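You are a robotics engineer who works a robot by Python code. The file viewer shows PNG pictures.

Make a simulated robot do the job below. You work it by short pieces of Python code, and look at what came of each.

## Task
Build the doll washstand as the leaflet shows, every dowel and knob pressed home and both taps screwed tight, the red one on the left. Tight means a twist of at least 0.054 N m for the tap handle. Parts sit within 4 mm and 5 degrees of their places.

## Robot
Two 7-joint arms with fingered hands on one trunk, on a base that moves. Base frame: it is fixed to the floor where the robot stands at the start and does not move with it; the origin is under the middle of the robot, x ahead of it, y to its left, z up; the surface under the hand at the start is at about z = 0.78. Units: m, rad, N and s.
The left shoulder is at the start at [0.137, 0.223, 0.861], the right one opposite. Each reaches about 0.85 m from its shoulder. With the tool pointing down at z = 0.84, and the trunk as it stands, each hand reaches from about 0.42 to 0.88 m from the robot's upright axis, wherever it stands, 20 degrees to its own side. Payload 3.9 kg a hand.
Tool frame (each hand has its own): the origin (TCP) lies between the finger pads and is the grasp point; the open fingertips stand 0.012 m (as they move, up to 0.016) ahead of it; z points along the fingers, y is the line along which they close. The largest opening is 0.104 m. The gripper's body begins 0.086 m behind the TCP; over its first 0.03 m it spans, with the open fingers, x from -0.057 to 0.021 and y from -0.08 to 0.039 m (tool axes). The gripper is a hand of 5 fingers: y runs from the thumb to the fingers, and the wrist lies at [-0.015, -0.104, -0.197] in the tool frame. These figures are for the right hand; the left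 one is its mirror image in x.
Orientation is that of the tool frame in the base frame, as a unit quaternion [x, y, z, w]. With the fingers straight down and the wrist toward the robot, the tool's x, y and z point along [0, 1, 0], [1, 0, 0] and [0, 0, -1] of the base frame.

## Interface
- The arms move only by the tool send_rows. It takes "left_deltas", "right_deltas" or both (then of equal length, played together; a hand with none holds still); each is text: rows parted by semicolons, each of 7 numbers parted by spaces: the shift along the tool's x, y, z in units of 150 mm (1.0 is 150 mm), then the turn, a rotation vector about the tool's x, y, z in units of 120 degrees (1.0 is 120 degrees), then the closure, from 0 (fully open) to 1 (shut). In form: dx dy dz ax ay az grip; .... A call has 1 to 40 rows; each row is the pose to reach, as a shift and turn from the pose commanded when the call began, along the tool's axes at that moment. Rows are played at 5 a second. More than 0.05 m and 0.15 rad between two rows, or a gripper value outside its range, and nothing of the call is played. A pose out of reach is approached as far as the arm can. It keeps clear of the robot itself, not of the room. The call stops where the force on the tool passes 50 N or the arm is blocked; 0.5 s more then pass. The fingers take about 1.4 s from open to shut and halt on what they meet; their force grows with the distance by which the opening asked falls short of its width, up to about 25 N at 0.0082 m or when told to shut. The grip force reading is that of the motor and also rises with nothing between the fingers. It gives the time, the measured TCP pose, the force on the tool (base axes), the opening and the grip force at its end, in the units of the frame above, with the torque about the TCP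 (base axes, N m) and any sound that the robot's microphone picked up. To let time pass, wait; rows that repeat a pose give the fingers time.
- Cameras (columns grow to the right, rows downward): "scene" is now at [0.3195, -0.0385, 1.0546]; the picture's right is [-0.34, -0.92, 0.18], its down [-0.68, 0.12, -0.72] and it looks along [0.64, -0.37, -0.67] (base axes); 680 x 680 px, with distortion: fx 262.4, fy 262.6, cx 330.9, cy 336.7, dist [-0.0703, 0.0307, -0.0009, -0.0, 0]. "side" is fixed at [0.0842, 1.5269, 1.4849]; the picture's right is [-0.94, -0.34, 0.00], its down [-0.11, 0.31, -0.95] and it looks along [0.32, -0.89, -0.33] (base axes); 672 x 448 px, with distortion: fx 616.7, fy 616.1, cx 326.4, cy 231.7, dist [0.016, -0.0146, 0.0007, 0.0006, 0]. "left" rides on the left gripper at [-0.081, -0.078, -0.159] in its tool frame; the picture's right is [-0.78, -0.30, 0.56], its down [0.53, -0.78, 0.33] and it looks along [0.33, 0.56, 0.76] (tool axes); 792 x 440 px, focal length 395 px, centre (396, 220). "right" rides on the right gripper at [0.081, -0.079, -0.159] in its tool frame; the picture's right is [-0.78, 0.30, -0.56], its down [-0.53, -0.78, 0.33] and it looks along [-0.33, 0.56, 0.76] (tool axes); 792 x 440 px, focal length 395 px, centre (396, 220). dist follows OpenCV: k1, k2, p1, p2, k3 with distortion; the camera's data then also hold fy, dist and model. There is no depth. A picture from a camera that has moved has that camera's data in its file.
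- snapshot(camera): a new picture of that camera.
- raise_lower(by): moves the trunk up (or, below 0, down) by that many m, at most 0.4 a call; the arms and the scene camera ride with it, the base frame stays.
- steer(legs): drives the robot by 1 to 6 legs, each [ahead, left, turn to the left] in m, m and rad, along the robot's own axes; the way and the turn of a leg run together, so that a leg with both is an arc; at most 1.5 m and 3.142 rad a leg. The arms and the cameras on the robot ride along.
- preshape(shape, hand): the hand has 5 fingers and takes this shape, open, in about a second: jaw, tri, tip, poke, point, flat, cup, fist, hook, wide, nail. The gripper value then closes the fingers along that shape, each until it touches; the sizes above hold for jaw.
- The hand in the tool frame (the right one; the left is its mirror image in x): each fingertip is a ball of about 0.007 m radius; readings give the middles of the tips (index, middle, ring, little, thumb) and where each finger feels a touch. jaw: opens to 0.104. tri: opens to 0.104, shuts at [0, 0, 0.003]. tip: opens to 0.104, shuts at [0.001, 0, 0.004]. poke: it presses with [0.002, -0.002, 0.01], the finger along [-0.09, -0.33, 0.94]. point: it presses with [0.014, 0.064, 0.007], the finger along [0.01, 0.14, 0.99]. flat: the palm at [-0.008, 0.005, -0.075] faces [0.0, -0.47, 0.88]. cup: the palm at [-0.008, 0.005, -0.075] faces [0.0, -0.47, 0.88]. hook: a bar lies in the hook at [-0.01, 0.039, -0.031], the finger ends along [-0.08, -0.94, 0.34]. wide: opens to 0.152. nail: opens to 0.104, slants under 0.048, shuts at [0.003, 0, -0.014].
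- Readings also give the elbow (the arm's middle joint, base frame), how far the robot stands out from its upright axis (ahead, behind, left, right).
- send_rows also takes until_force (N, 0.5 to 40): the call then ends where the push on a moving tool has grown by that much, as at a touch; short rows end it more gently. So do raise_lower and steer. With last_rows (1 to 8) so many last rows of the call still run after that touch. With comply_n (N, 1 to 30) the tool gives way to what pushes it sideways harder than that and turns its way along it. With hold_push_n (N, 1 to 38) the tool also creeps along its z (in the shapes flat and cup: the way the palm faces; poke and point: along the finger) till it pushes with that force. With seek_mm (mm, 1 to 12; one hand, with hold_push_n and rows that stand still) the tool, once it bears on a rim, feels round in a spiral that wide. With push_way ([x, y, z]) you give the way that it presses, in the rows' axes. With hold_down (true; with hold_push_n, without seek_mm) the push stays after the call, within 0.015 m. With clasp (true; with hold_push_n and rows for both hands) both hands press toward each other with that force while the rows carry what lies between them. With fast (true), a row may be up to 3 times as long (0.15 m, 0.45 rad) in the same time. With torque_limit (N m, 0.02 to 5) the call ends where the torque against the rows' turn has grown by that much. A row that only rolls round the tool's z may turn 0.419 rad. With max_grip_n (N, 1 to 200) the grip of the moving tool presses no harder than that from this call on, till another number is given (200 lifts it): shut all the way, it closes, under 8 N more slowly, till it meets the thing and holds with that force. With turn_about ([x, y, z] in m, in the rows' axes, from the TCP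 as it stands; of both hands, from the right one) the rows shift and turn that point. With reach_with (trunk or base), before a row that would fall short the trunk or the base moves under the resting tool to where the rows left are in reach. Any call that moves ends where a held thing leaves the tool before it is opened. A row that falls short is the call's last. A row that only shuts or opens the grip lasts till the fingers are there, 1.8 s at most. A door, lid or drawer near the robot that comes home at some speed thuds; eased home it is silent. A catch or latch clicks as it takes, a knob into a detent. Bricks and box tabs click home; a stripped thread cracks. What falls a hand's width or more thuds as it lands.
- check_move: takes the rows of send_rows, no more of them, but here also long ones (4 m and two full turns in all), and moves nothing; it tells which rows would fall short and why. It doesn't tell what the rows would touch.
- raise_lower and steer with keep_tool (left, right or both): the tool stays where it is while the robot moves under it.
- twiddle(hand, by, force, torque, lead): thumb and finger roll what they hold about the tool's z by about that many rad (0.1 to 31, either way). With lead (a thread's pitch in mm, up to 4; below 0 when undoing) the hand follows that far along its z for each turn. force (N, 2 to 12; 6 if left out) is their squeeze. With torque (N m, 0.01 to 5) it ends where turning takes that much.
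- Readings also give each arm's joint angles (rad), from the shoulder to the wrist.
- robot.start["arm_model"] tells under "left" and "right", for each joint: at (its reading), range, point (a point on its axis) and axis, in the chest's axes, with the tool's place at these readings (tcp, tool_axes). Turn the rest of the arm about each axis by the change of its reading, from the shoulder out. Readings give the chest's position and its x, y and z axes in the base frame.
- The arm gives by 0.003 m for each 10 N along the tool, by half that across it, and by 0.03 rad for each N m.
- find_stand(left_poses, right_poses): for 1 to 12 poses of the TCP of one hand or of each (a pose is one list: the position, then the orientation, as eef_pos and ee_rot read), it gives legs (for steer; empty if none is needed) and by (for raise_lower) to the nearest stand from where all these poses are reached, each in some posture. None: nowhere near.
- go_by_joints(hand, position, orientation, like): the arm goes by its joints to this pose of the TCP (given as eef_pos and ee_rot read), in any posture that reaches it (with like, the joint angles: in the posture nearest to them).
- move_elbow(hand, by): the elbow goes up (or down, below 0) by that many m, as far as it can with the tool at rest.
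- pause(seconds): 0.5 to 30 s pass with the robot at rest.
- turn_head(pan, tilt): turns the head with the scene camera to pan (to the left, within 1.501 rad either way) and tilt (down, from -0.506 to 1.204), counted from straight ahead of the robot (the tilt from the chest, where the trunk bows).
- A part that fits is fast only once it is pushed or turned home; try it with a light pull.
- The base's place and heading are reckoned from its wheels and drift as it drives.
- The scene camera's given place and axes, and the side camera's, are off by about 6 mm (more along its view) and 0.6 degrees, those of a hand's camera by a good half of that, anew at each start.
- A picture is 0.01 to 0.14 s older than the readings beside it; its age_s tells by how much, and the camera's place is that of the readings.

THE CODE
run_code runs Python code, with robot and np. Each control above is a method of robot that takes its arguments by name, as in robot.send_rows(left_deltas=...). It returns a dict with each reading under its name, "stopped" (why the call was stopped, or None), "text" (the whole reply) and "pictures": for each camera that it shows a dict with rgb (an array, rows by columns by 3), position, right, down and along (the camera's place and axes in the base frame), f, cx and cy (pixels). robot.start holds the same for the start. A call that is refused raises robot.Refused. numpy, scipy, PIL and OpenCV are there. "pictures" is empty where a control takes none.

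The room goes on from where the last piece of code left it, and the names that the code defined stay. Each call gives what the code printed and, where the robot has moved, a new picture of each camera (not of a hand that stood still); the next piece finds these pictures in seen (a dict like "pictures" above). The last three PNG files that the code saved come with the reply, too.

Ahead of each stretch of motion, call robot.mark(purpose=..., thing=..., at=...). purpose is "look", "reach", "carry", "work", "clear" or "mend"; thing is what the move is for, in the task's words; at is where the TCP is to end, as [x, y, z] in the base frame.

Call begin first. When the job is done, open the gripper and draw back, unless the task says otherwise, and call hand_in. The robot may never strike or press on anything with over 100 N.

Request:
begin()

```text
The code runs in /workdir/runs/start0.
clock: 0.0
left_eef_pos: [0.5903, 0.2018, 1.0373]
left_ee_rot: [0.707, 0.707, -0.001, -0.001]
left_contact_force: [-0.5, 0.4, -0.2]
left_moment: [0.02, 0.04, -0.01]
left_opening: 0.104
left_grasp_force: 0.1
left_shape: jaw
left_fingertips: [[-0.0058, 0.0578, 0.0024], [0.0108, 0.0588, 0.0034], [0.0282, 0.0602, -0.0001], [0.0433, 0.0569, -0.0182], [-0.0007, -0.0586, 0.0017]]
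left_joint angles: [2.532, 0.572, -1.004, 1.393, 1.335, -2.014, 0.73]
left_elbow: [0.3844, 0.3869, 1.006]
right_eef_pos: [0.4207, -0.2802, 1.0144]
right_ee_rot: [0.708, 0.707, -0.001, 0.0]
right_contact_force: [0.8, -0.3, 0.3]
right_moment: [-0.02, -0.02, -0.01]
right_opening: 0.1037
right_grasp_force: 0.1
right_shape: jaw
right_fingertips: [[0.0058, 0.0579, 0.003], [-0.011, 0.059, 0.0038], [-0.0286, 0.0594, 0.0001], [-0.0426, 0.0569, -0.0194], [0.0001, -0.0589, 0.0023]]
right_joint angles: [0.667, 2.241, 0.696, 1.899, 2.175, -1.503, 0.682]
right_elbow: [0.1135, -0.473, 1.0735]
trunk travel left (down, up): [-0.025, 0.366]
robot x, y, heading: [0.0006, 0.0013, 0.001]
stands out: [0.666, 0.462, 0.466, 0.553]
chest position: [0.1026, -0.0019, 0.8793]
chest axes: [[0.8898, 0.0002, -0.4563], [0.0, 1.0, 0.0005], [0.4563, -0.0004, 0.8898]]
head pan, tilt: [-0.394, 0.307]
at 0 s; pictures: scene, right, left, side
```

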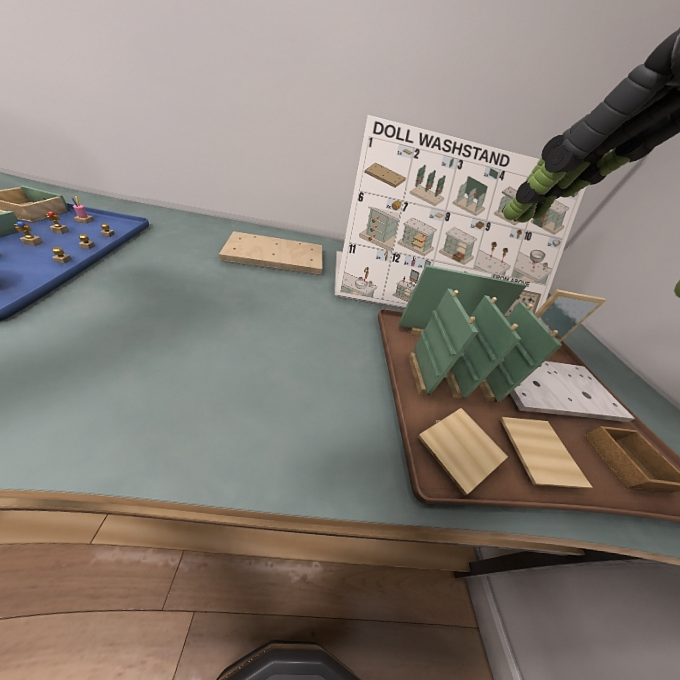

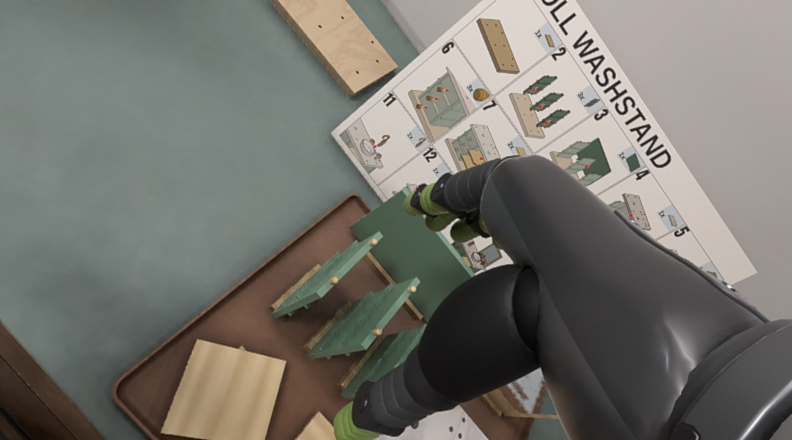

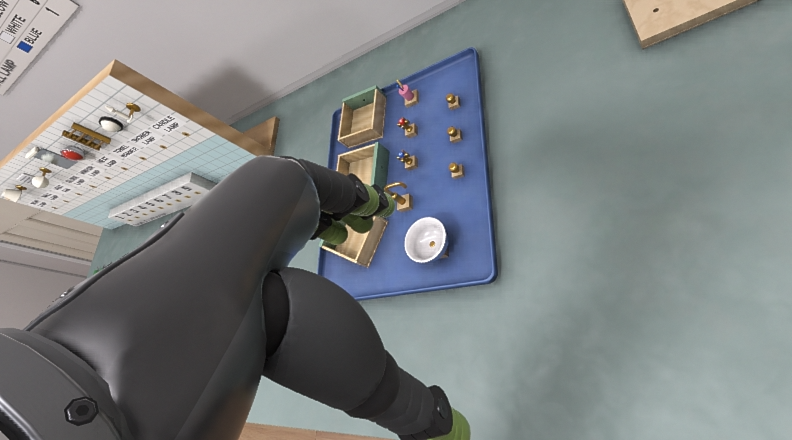

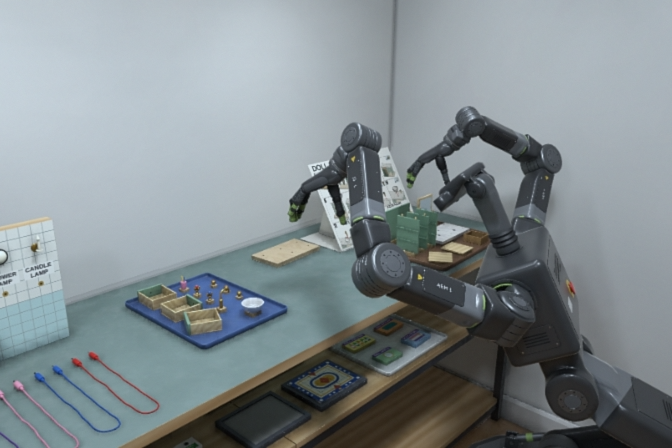

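```python
from PIL import Image
import cv2, os, json
print(robot.start.keys())
P=robot.start['pictures']
for k,v in P.items():
    print(k,{a:(b if a!='rgb' else b.shape) for a,b in v.items()})
def crop(pic,box,scale,name):
    im=Image.fromarray(pic['rgb'] if isinstance(pic,dict) else pic).crop(box)
    im=im.resize((int(im.width*scale),int(im.height*scale)),Image.LANCZOS); im.save(name)
crop(P['scene'],(325,100,605,330),5,'a.png')
crop(P['right'],(320,0,792,300),3,'b.png')
print(robot.start['arm_model'])
print(os.listdir('.'))
```

```text
dict_keys(['stopped', 'text', 'clock', 'left_eef_pos', 'left_ee_rot', 'left_contact_force', 'left_moment', 'left_opening', 'left_grasp_force', 'left_shape', 'left_fingertips', 'left_joint angles', 'left_elbow', 'right_eef_pos', 'right_ee_rot', 'right_contact_force', 'right_moment', 'right_opening', 'right_grasp_force', 'right_shape', 'right_fingertips', 'right_joint angles', 'right_elbow', 'trunk travel left (down, up)', 'robot x, y, heading', 'stands out', 'chest position', 'chest axes', 'head pan, tilt', 'pictures', 'arm_model'])
scene {'position': array([ 0.3195, -0.0385,  1.0546]), 'right': array([-0.3424, -0.9231,  0.1751]), 'down': array([-0.6836,  0.1168, -0.7205]), 'along': array([ 0.6446, -0.3664, -0.671 ]), 'f': 262.4, 'cx': 330.9, 'cy': 336.7, 'fy': 262.6, 'dist': array([-0.0703,  0.0307, -0.0009, -0.    ,  0.    ]), 'model': 'radial', 'age_s': 0.037, 'rgb': (680, 680, 3)}
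right {'position': array([ 0.3415, -0.1974,  1.1731]), 'right': array([ 0.2956, -0.7764,  0.5568]), 'down': array([-0.7764, -0.5347, -0.3335]), 'along': array([ 0.5566, -0.3338, -0.7609]), 'f': 395.0, 'cx': 396.0, 'cy': 220.0, 'age_s': 0.053, 'rgb': (440, 792, 3)}
left {'position': array([0.5126, 0.1197, 1.1965]), 'right': array([-0.2966, -0.7766, -0.5559]), 'down': array([-0.7777,  0.5342, -0.3315]), 'along': array([ 0.5544,  0.334 , -0.7624]), 'f': 395.0, 'cx': 396.0, 'cy': 220.0, 'age_s': 0.042, 'rgb': (440, 792, 3)}
side {'position': array([0.0842, 1.5269, 1.4849]), 'right': array([-0.9391, -0.3437,  0.    ]), 'down': array([-0.1123,  0.3069, -0.9451]), 'along': array([ 0.3248, -0.8875, -0.3268]), 'f': 616.7, 'cx': 326.4, 'cy': 231.7, 'fy': 616.1, 'dist': array([ 0.016 , -0.0146,  0.0007,  0.0006,  0.    ]), 'model': 'radial', 'age_s': 0.103, 'rgb': (448, 672, 3)}
{'left': {'at': [2.53212, 0.57212, -1.00409, 1.39207, 1.33518, -2.01341, 0.72955], 'range': [[-1.15192, 2.96706], [-0.40143, 2.56563], [-2.56563, 2.56563], [0.03491, 2.51327], [-2.86234, 2.86234], [-2.00713, 2.00713], [-3.00197, 3.00197]], 'point': [[0.0372, 0.154, -0.0003], [0.0373, 0.2235, -0.0004], [0.0844, 0.2767, 0.0675], [0.1907, 0.3867, 0.2395], [0.1918, 0.3417, 0.3275], [0.1727, 0.218, 0.4906], [0.2222, 0.218, 0.4667]], 'axis': [[-0.0002, -1.0, 0.0004], [-0.8216, 0.0004, 0.57], [-0.4793, -0.5416, -0.6906], [0.8588, -0.4516, -0.2419], [0.0928, 0.6015, -0.7935], [-0.2895, -0.7462, -0.5995], [-0.9006, 0.0001, 0.4347]], 'slides': [False, False, False, False, False, False, False], 'tcp': [0.3558, 0.2029, 0.3631], 'tool_axes': [[-0.0004, 1.0, -0.0011], [0.8891, 0.0008, 0.4576], [0.4576, -0.0008, -0.8891]]}, 'right': {'at': [0.66672, 2.24118, 0.69656, 1.89892, 2.1752, -1.50186, 0.68312], 'range': [[-1.15192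, 2.96706], [-0.40143, 2.56563], [-2.56563, 2.56563], [0.03491, 2.51327], [-2.86234, 2.86234], [-2.00713, 2.00713], [-3.00197, 3.00197]], 'point': [[0.0372, -0.1531, -0.0002], [0.0372, -0.2226, -0.0002], [-0.0008, -0.2996, 0.0477], [-0.0834, -0.4713, 0.1769], [-0.0504, -0.4226, 0.2562], [0.0315, -0.293, 0.3933], [0.0811, -0.293, 0.3695]], 'axis': [[-0.0002, -1.0, 0.0004], [-0.784, -0.0001, -0.6208], [-0.3858, -0.7833, 0.4874], [-0.876, 0.4767, 0.0727], [0.3982, 0.63, 0.6667], [0.274, -0.7753, 0.569], [0.9008, -0.0004, -0.4343]], 'slides': [False, False, False, False, False, False, False], 'tcp': [0.2147, -0.2781, 0.2658], 'tool_axes': [[0.0002, 1.0, -0.0006], [0.8889, 0.0001, 0.458], [0.458, -0.0006, -0.8889]]}}
['now.json', '.link', '.new', 'a.png', '.mark', '.shown', 'printed.txt', 'pics', 'b.png']
at 0 s; pictures: a.png, b.png
```

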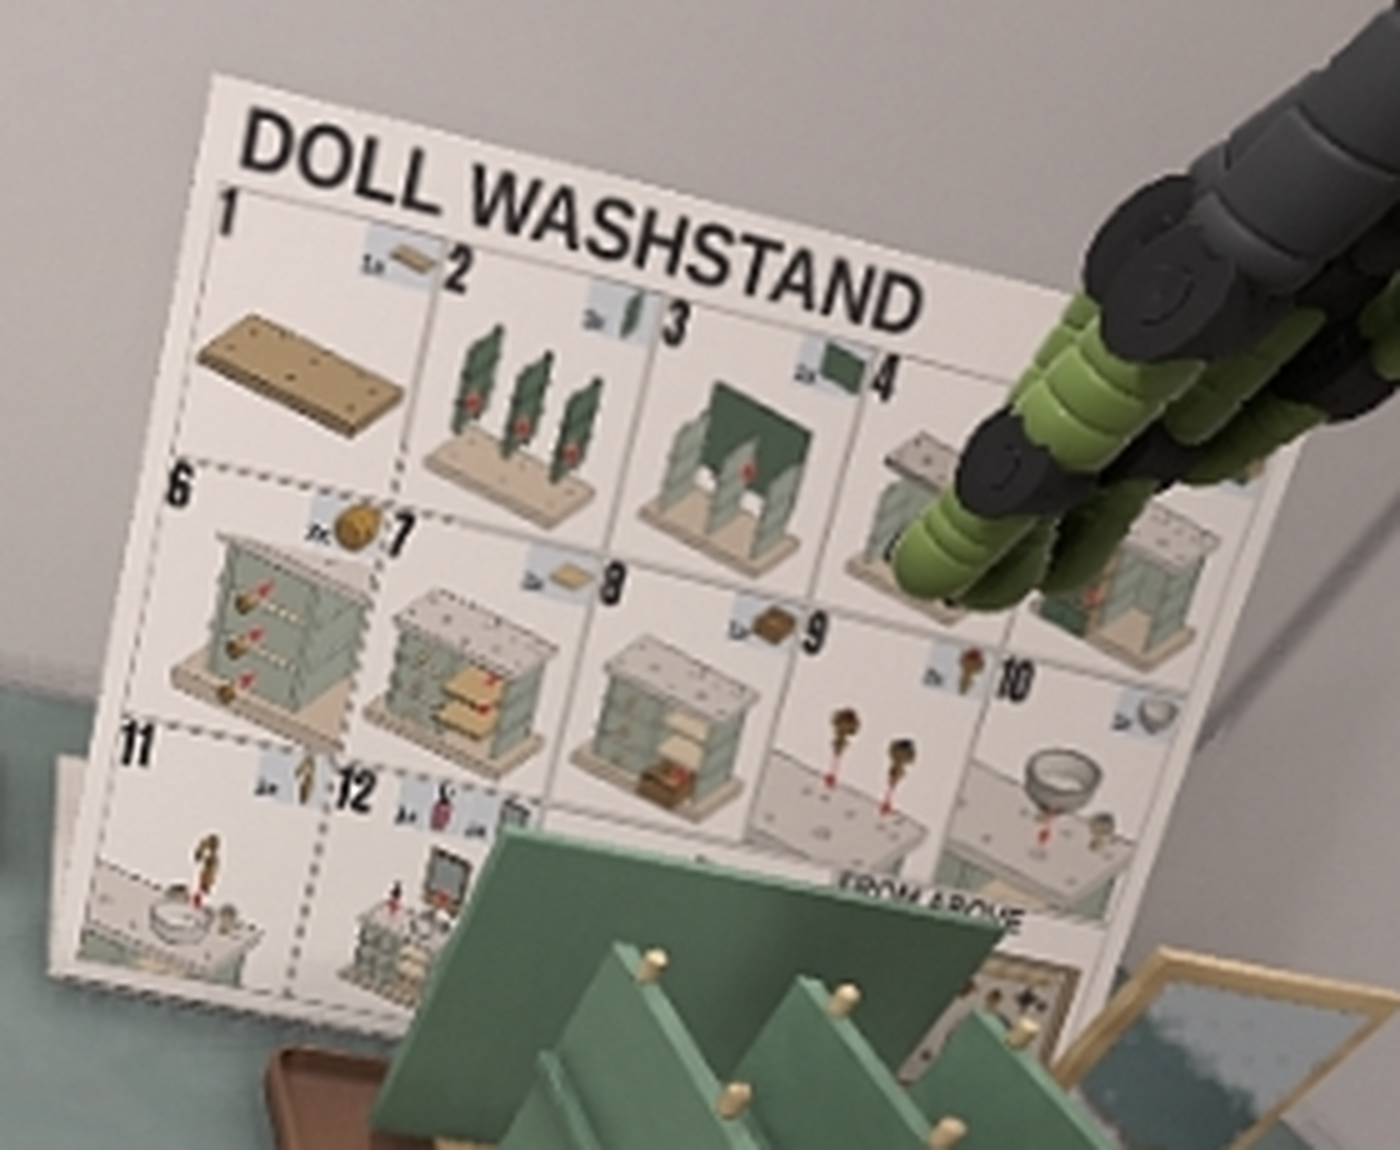

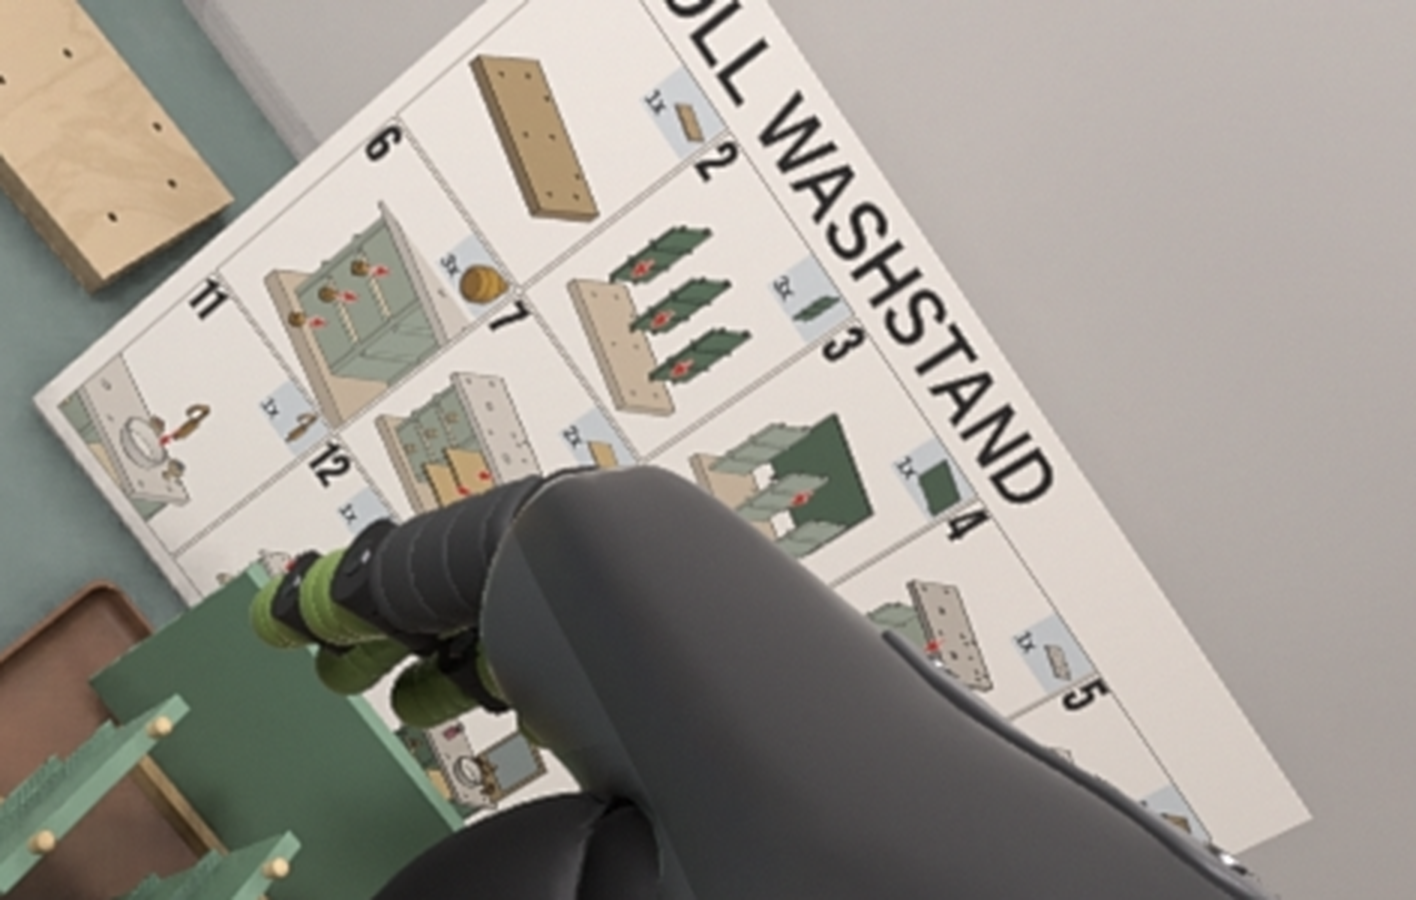

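```python
import time
crop(P['scene'],(370,250,680,530),4.5,'a.png')
crop(P['left'],(300,35,520,310),4.5,'b.png')
crop(P['side'],(110,140,520,360),3.6,'c.png')
```

```text
at 0 s; pictures: a.png, b.png, c.png
```

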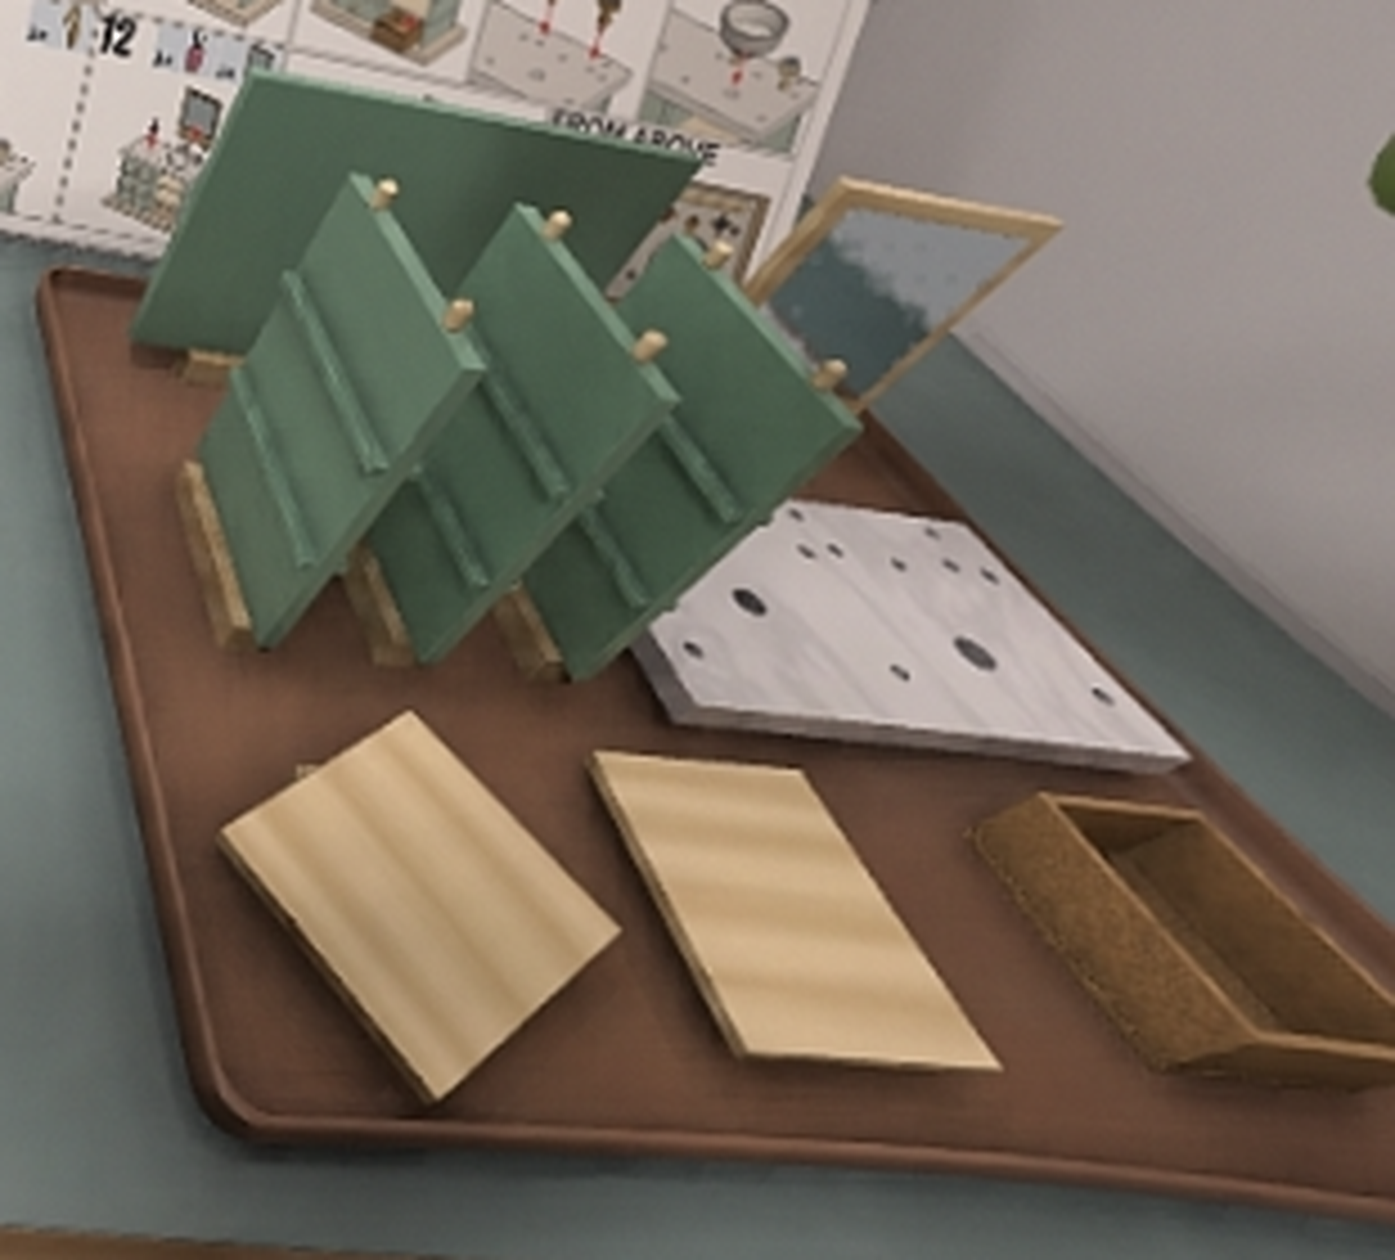

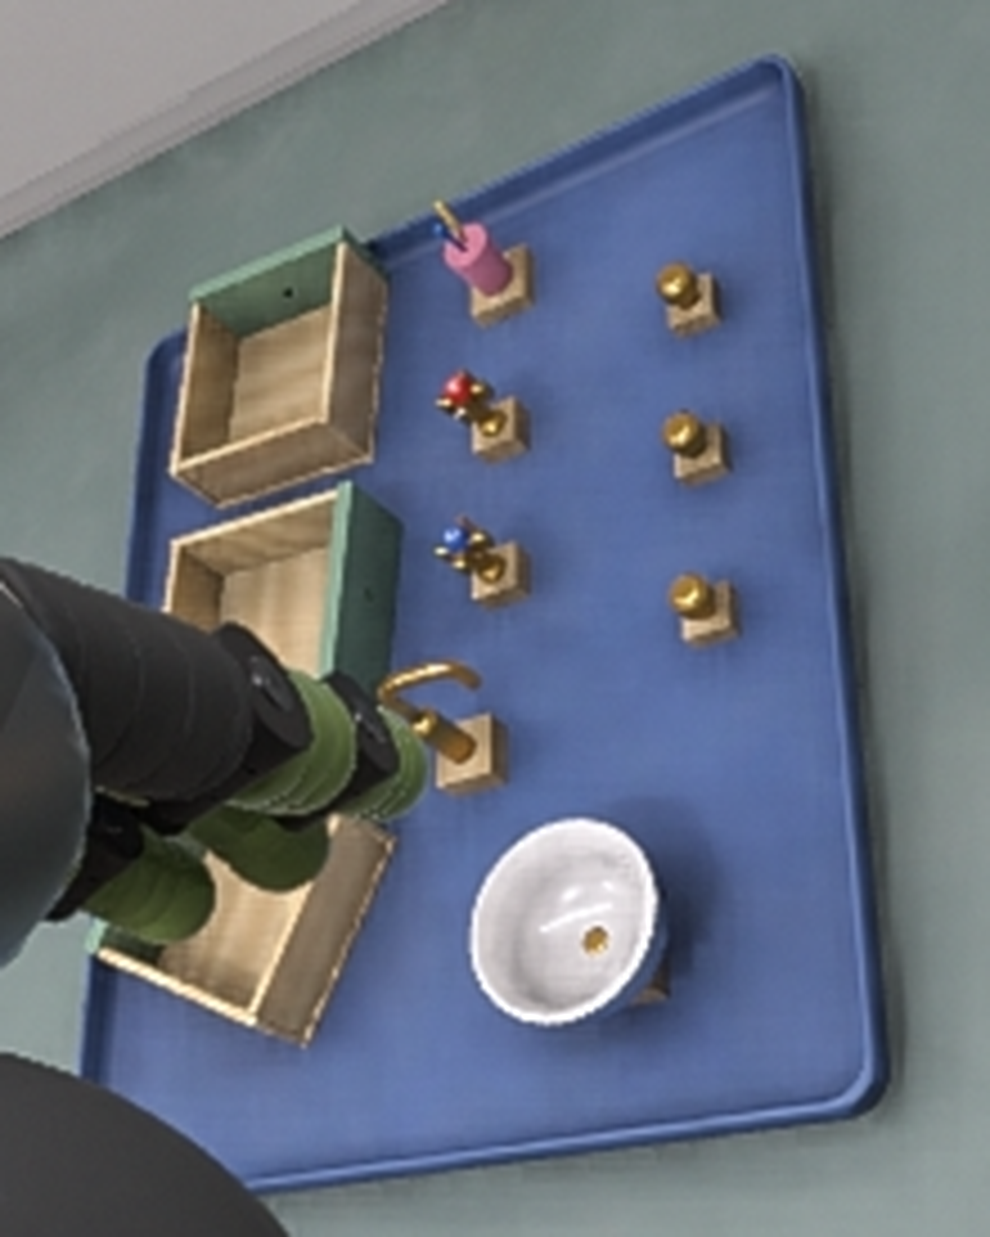

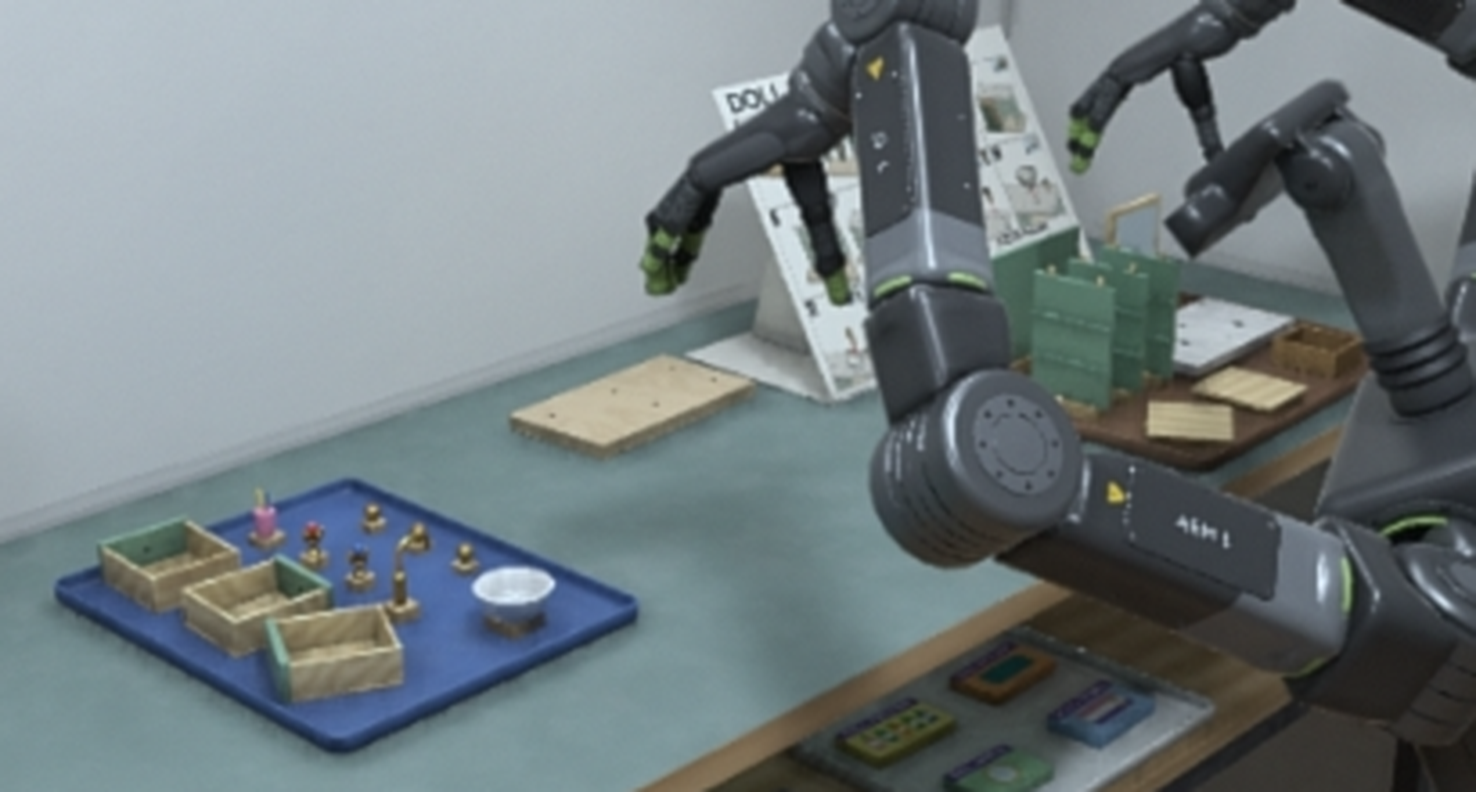

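```python
lib = r'''
import numpy as np, cv2, pickle, os
from PIL import Image, ImageDraw
from scipy.spatial.transform import Rotation as Rot, Slerp
np.set_printoptions(precision=4,suppress=True,linewidth=160)
def camR(p):
    M=np.array([p['right'],p['down'],p['along']],float)
    u,s,vt=np.linalg.svd(M); return u@vt
def camK(p):
    return np.array([[p['f'],0,p['cx']],[0,p.get('fy',p['f']),p['cy']],[0,0,1.]])
def camD(p):
    return np.array(p.get('dist',np.zeros(5)),float)
def proj(p,X):
    X=np.asarray(X,float); sh=X.shape[:-1]
    c=(X.reshape(-1,3)-p['position'])@camR(p).T
    x=c[:,0]/c[:,2]; y=c[:,1]/c[:,2]
    k1,k2,p1,p2,k3=camD(p); r2=x*x+y*y
    g=1+k1*r2+k2*r2*r2+k3*r2**3
    xd=x*g+2*p1*x*y+p2*(r2+2*x*x); yd=y*g+p1*(r2+2*y*y)+2*p2*x*y
    K=camK(p)
    uv=np.stack([K[0,0]*xd+K[0,2],K[1,1]*yd+K[1,2]],-1)
    uv[c[:,2]<=0]=-1e4
    return uv.reshape(sh+(2,))
def ray(p,uv):
    uv=np.asarray(uv,float).reshape(-1,1,2)
    n=cv2.undistortPointsIter(uv,camK(p),camD(p),None,None,(cv2.TERM_CRITERIA_COUNT|cv2.TERM_CRITERIA_EPS,100,1e-9)).reshape(-1,2)
    d=np.c_[n,np.ones(len(n))]@camR(p)
    return d/np.linalg.norm(d,axis=1,keepdims=True)
def onz(p,uv,z):
    d=ray(p,uv); t=(z-p['position'][2])/d[:,2]
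    return (p['position']+d*t[:,None]).squeeze()
def onplane(p,uv,p0,n):
    d=ray(p,uv); n=np.asarray(n,float); t=((np.asarray(p0)-p['position'])@n)/(d@n)
    return (p['position']+d*t[:,None]).squeeze()
def tri(*obs):
    A=np.zeros((3,3)); b=np.zeros(3)
    for p,uv in obs:
        d=ray(p,uv)[0]; M=np.eye(3)-np.outer(d,d); A+=M; b+=M@p['position']
    X=np.linalg.solve(A,b)
    return X,[float(np.linalg.norm(proj(p,X)-np.asarray(uv))) for p,uv in obs]
def planeview(p,o,ex,ey,w,h,res):
    u=np.arange(int(w/res))*res; v=np.arange(int(h/res))*res
    U,V=np.meshgrid(u,v)
    X=np.asarray(o)+U[...,None]*np.asarray(ex)+V[...,None]*np.asarray(ey)
    uv=proj(p,X).astype(np.float32)
    return cv2.remap(p['rgb'],uv[...,0],uv[...,1],cv2.INTER_CUBIC)
def topview(p,x0,x1,y0,y1,z,res,name=None,grid=0.02):
    im=planeview(p,[x1,y1,z],[0,-1,0],[-1,0,0],y1-y0,x1-x0,res)
    I=Image.fromarray(im); d=ImageDraw.Draw(I,'RGBA')
    if grid:
        for x in np.arange(np.ceil(x0/grid)*grid,x1,grid):
            r=(x1-x)/res; d.line([(0,r),(I.width,r)],fill=(255,255,0,60)); d.text((2,r),'%.3f'%x,fill=(255,255,0,255))
        for y in np.arange(np.ceil(y0/grid)*grid,y1,grid):
            c=(y1-y)/res; d.line([(c,0),(c,I.height)],fill=(255,255,0,60)); d.text((c+2,2),'%.3f'%y,fill=(255,255,0,255))
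    if name: I.save(name)
    return I
def zoom(p,box,scale,name=None,pts=None,segs=None,ticks=10,gamma=1.0):
    rgb=p['rgb'] if isinstance(p,dict) else p
    if gamma!=1: rgb=(255*(rgb/255.)**gamma).astype(np.uint8)
    im=Image.fromarray(rgb).crop(box)
    im=im.resize((int(im.width*scale),int(im.height*scale)),Image.BICUBIC)
    d=ImageDraw.Draw(im,'RGBA')
    f=lambda uv:((uv[0]-box[0]+0.5)*scale,(uv[1]-box[1]+0.5)*scale)
    if ticks:
        for u in range(int(np.ceil(box[0]/ticks))*ticks,box[2],ticks):
            c=f((u,0))[0]; d.line([(c,0),(c,8)],fill=(255,255,0,255)); d.text((c+2,8),str(u),fill=(255,255,0,255))
        for v in range(int(np.ceil(box[1]/ticks))*ticks,box[3],ticks):
            r=f((0,v))[1]; d.line([(0,r),(8,r)],fill=(255,255,0,255)); d.text((10,r-4),str(v),fill=(255,255,0,255))
    if pts is not None:
        pts=np.asarray(pts,float)
        for uv in (proj(p,pts) if pts.shape[-1]==3 else pts).reshape(-1,2):
            c,r=f(uv); d.line([(c-5,r),(c+5,r)],fill=(255,0,0,255)); d.line([(c,r-5),(c,r+5)],fill=(255,0,0,255))
    if segs is not None:
        for a,b in segs:
            t=np.linspace(0,1,8)[:,None]; uv=proj(p,np.asarray(a)*(1-t)+np.asarray(b)*t)
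            if uv.min()>-5e3: d.line([f(q) for q in uv],fill=(255,0,255,200))
    if name: im.save(name)
    return im
def unz(box,scale,c,r):
    return np.array([c/scale+box[0]-0.5,r/scale+box[1]-0.5])
def Rz(a): return Rot.from_euler('z',a,degrees=True).as_matrix()
def Ry(a): return Rot.from_euler('y',a,degrees=True).as_matrix()
def Rx(a): return Rot.from_euler('x',a,degrees=True).as_matrix()
def boxsegs(o,R,lo,hi):
    import itertools
    C={k:np.asarray(o)+R@np.array([(lo,hi)[k[i]][i] for i in range(3)]) for k in itertools.product((0,1),repeat=3)}
    return [(C[a],C[b]) for a in C for b in C if a<b and sum(x!=y for x,y in zip(a,b))==1]
'''
open('lib.py','w').write(lib); exec(lib)
P0=P
topview(P['scene'],0.25,0.9,-0.65,0.5,0.78,0.0008,'a.png',0.05)
topview(P['right'],0.25,0.9,-0.65,0.1,0.78,0.0007,'b.png',0.05)
topview(P['left'],0.35,0.9,-0.2,0.7,0.78,0.0007,'c.png',0.05)
```

```text
at 0 s; pictures: a.png, b.png, c.png
```

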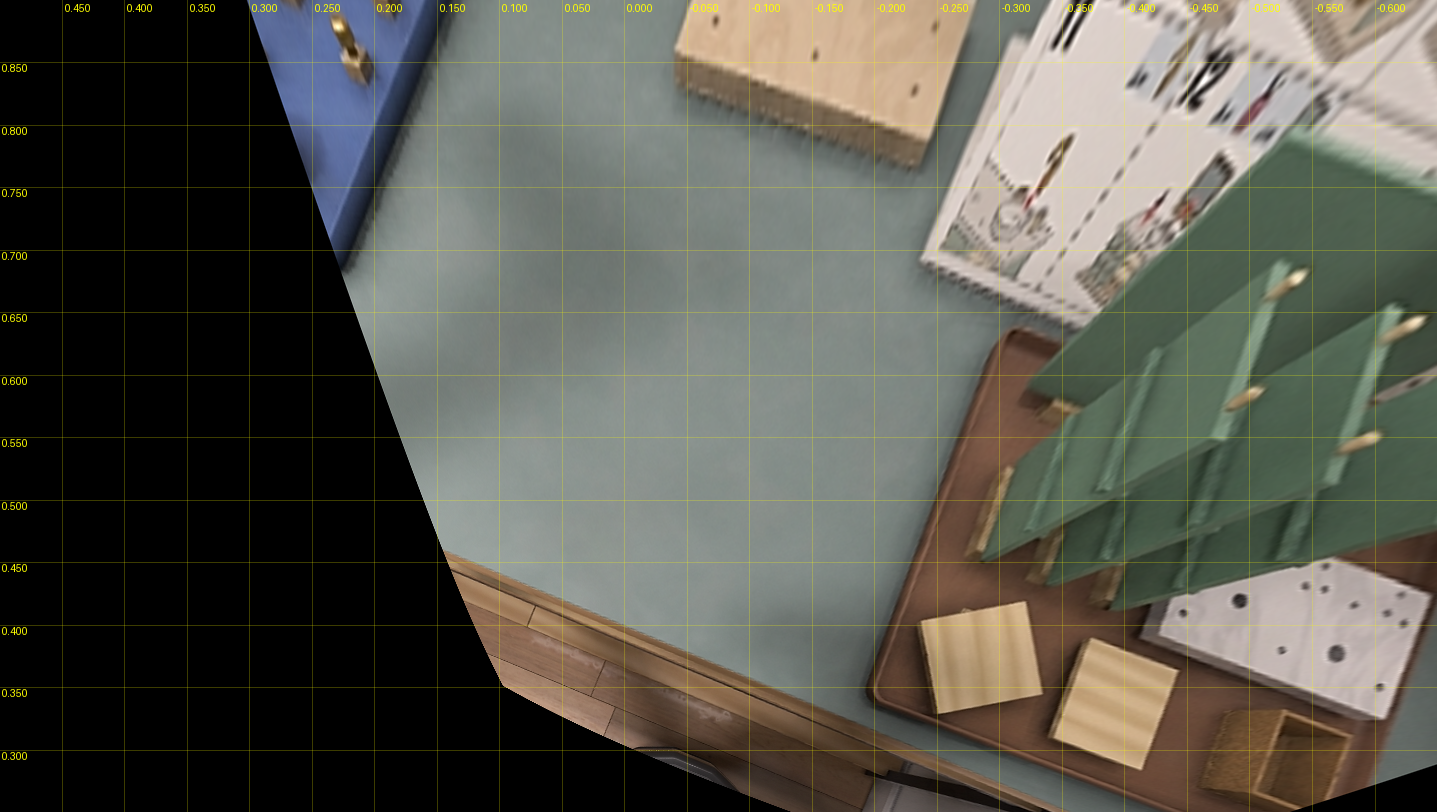

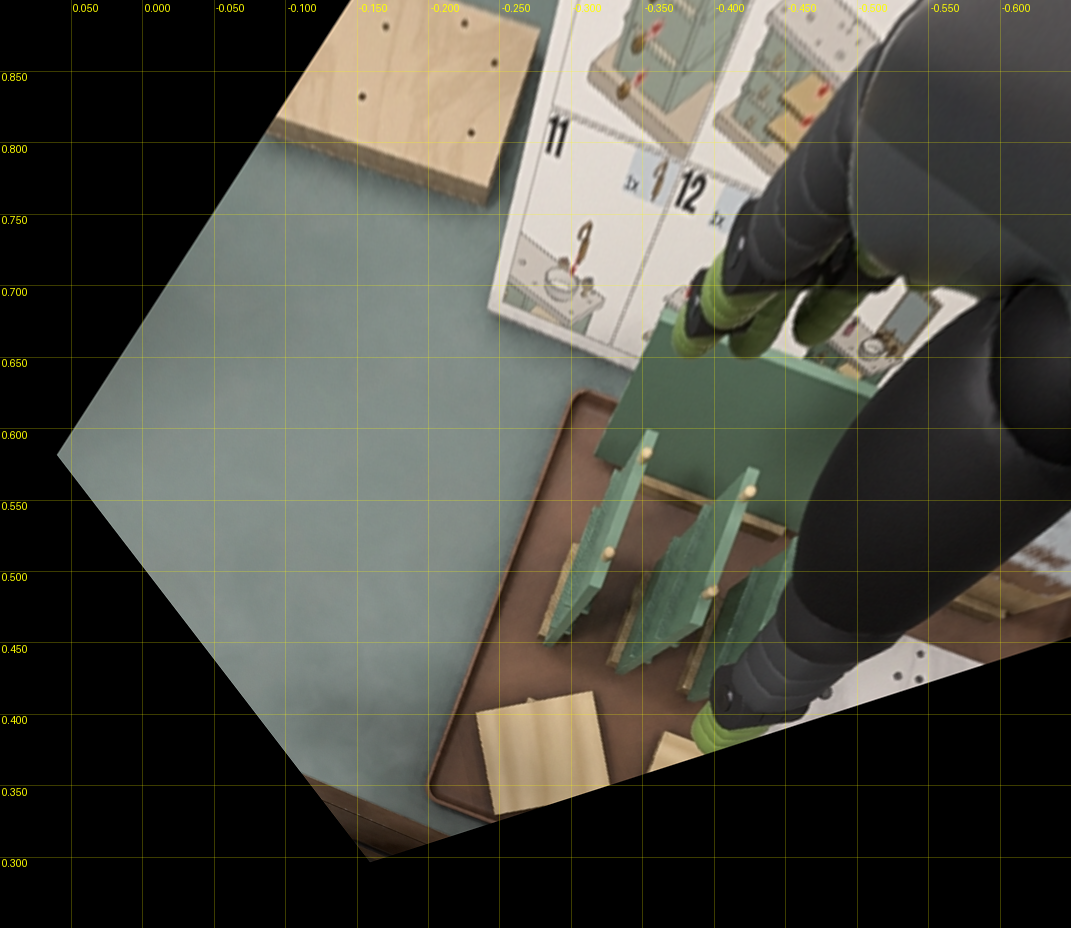

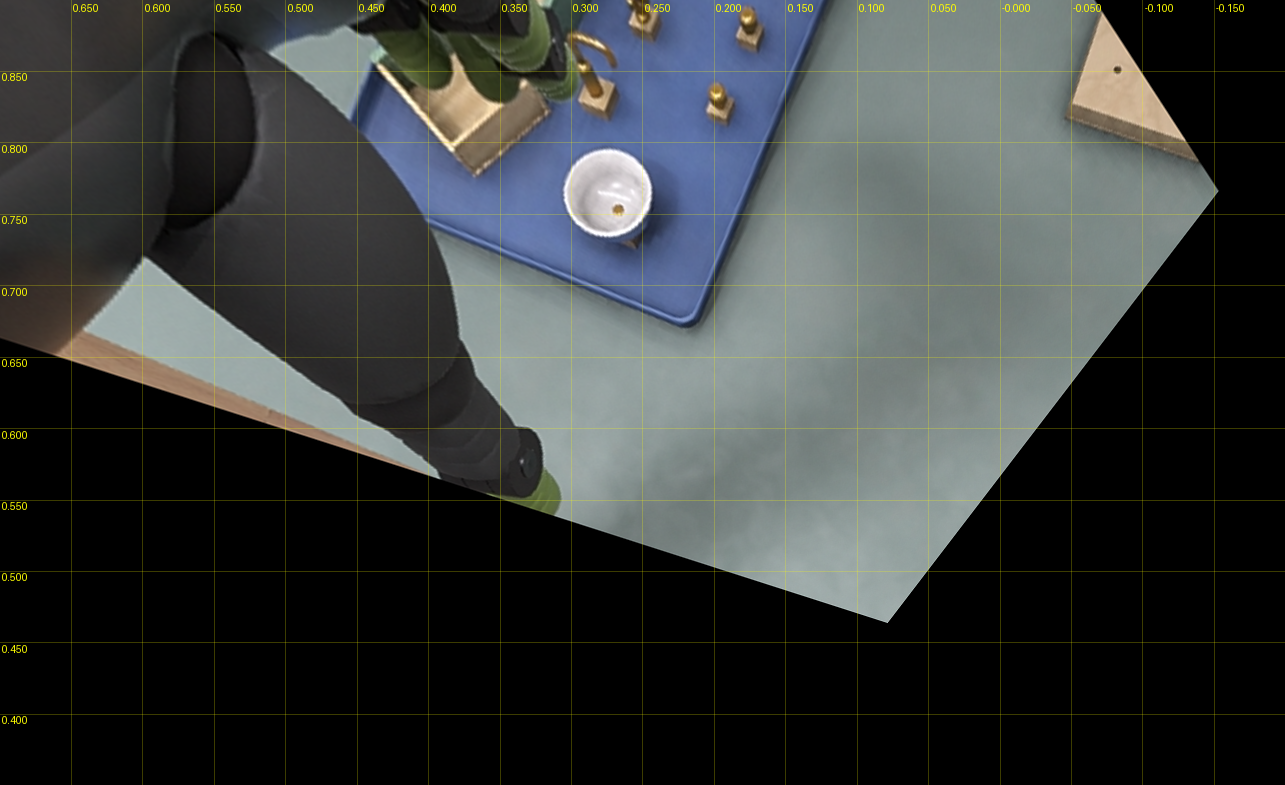

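```python
zoom(P0['scene'],(210,215,345,305),10,'a.png')
zoom(P0['right'],(255,0,415,150),8,'b.png')
zoom(P0['side'],(400,100,672,448),3.5,'c.png',ticks=20)
for z in (0.0,0.2,0.3,0.35): print(z,onz(P0['scene'],[(290,642),(220,678),(357,678)],z))
print(robot.start['text'][:300])
print(os.listdir('pics'))
```

```text
0.0 [[ 0.2339 -0.089   0.    ]
 [ 0.247   0.0778  0.    ]
 [ 0.1197 -0.2368  0.    ]]
0.2 [[ 0.2501 -0.0794  0.2   ]
 [ 0.2607  0.0558  0.2   ]
 [ 0.1576 -0.1992  0.2   ]]
0.3 [[ 0.2583 -0.0746  0.3   ]
 [ 0.2676  0.0447  0.3   ]
 [ 0.1765 -0.1804  0.3   ]]
0.35 [[ 0.2623 -0.0722  0.35  ]
 [ 0.271   0.0392  0.35  ]
 [ 0.186  -0.171   0.35  ]]
clock: 0.0
left_eef_pos: [0.5903, 0.2018, 1.0373]
left_ee_rot: [0.707, 0.707, -0.001, -0.001]
left_contact_force: [-0.5, 0.4, -0.2]
left_moment: [0.02, 0.04, -0.01]
left_opening: 0.104
left_grasp_force: 0.1
left_shape: jaw
left_fingertips: [[-0.0058, 0.0578, 0.0024], [0.0108, 0.0588, 0.0034], [0.028
['001_scene.png', '001_right.png', '000_scene.png', '000_left.json', '001_right.json', '000_left.png', '000_scene.json', '001_side.png', '001_side.json', '000_right.png', '001_left.png', '001_left.json', '000_side.json', '001_scene.json', '000_right.json', '000_side.png']
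at 0 s; pictures: a.png, b.png, c.png
```

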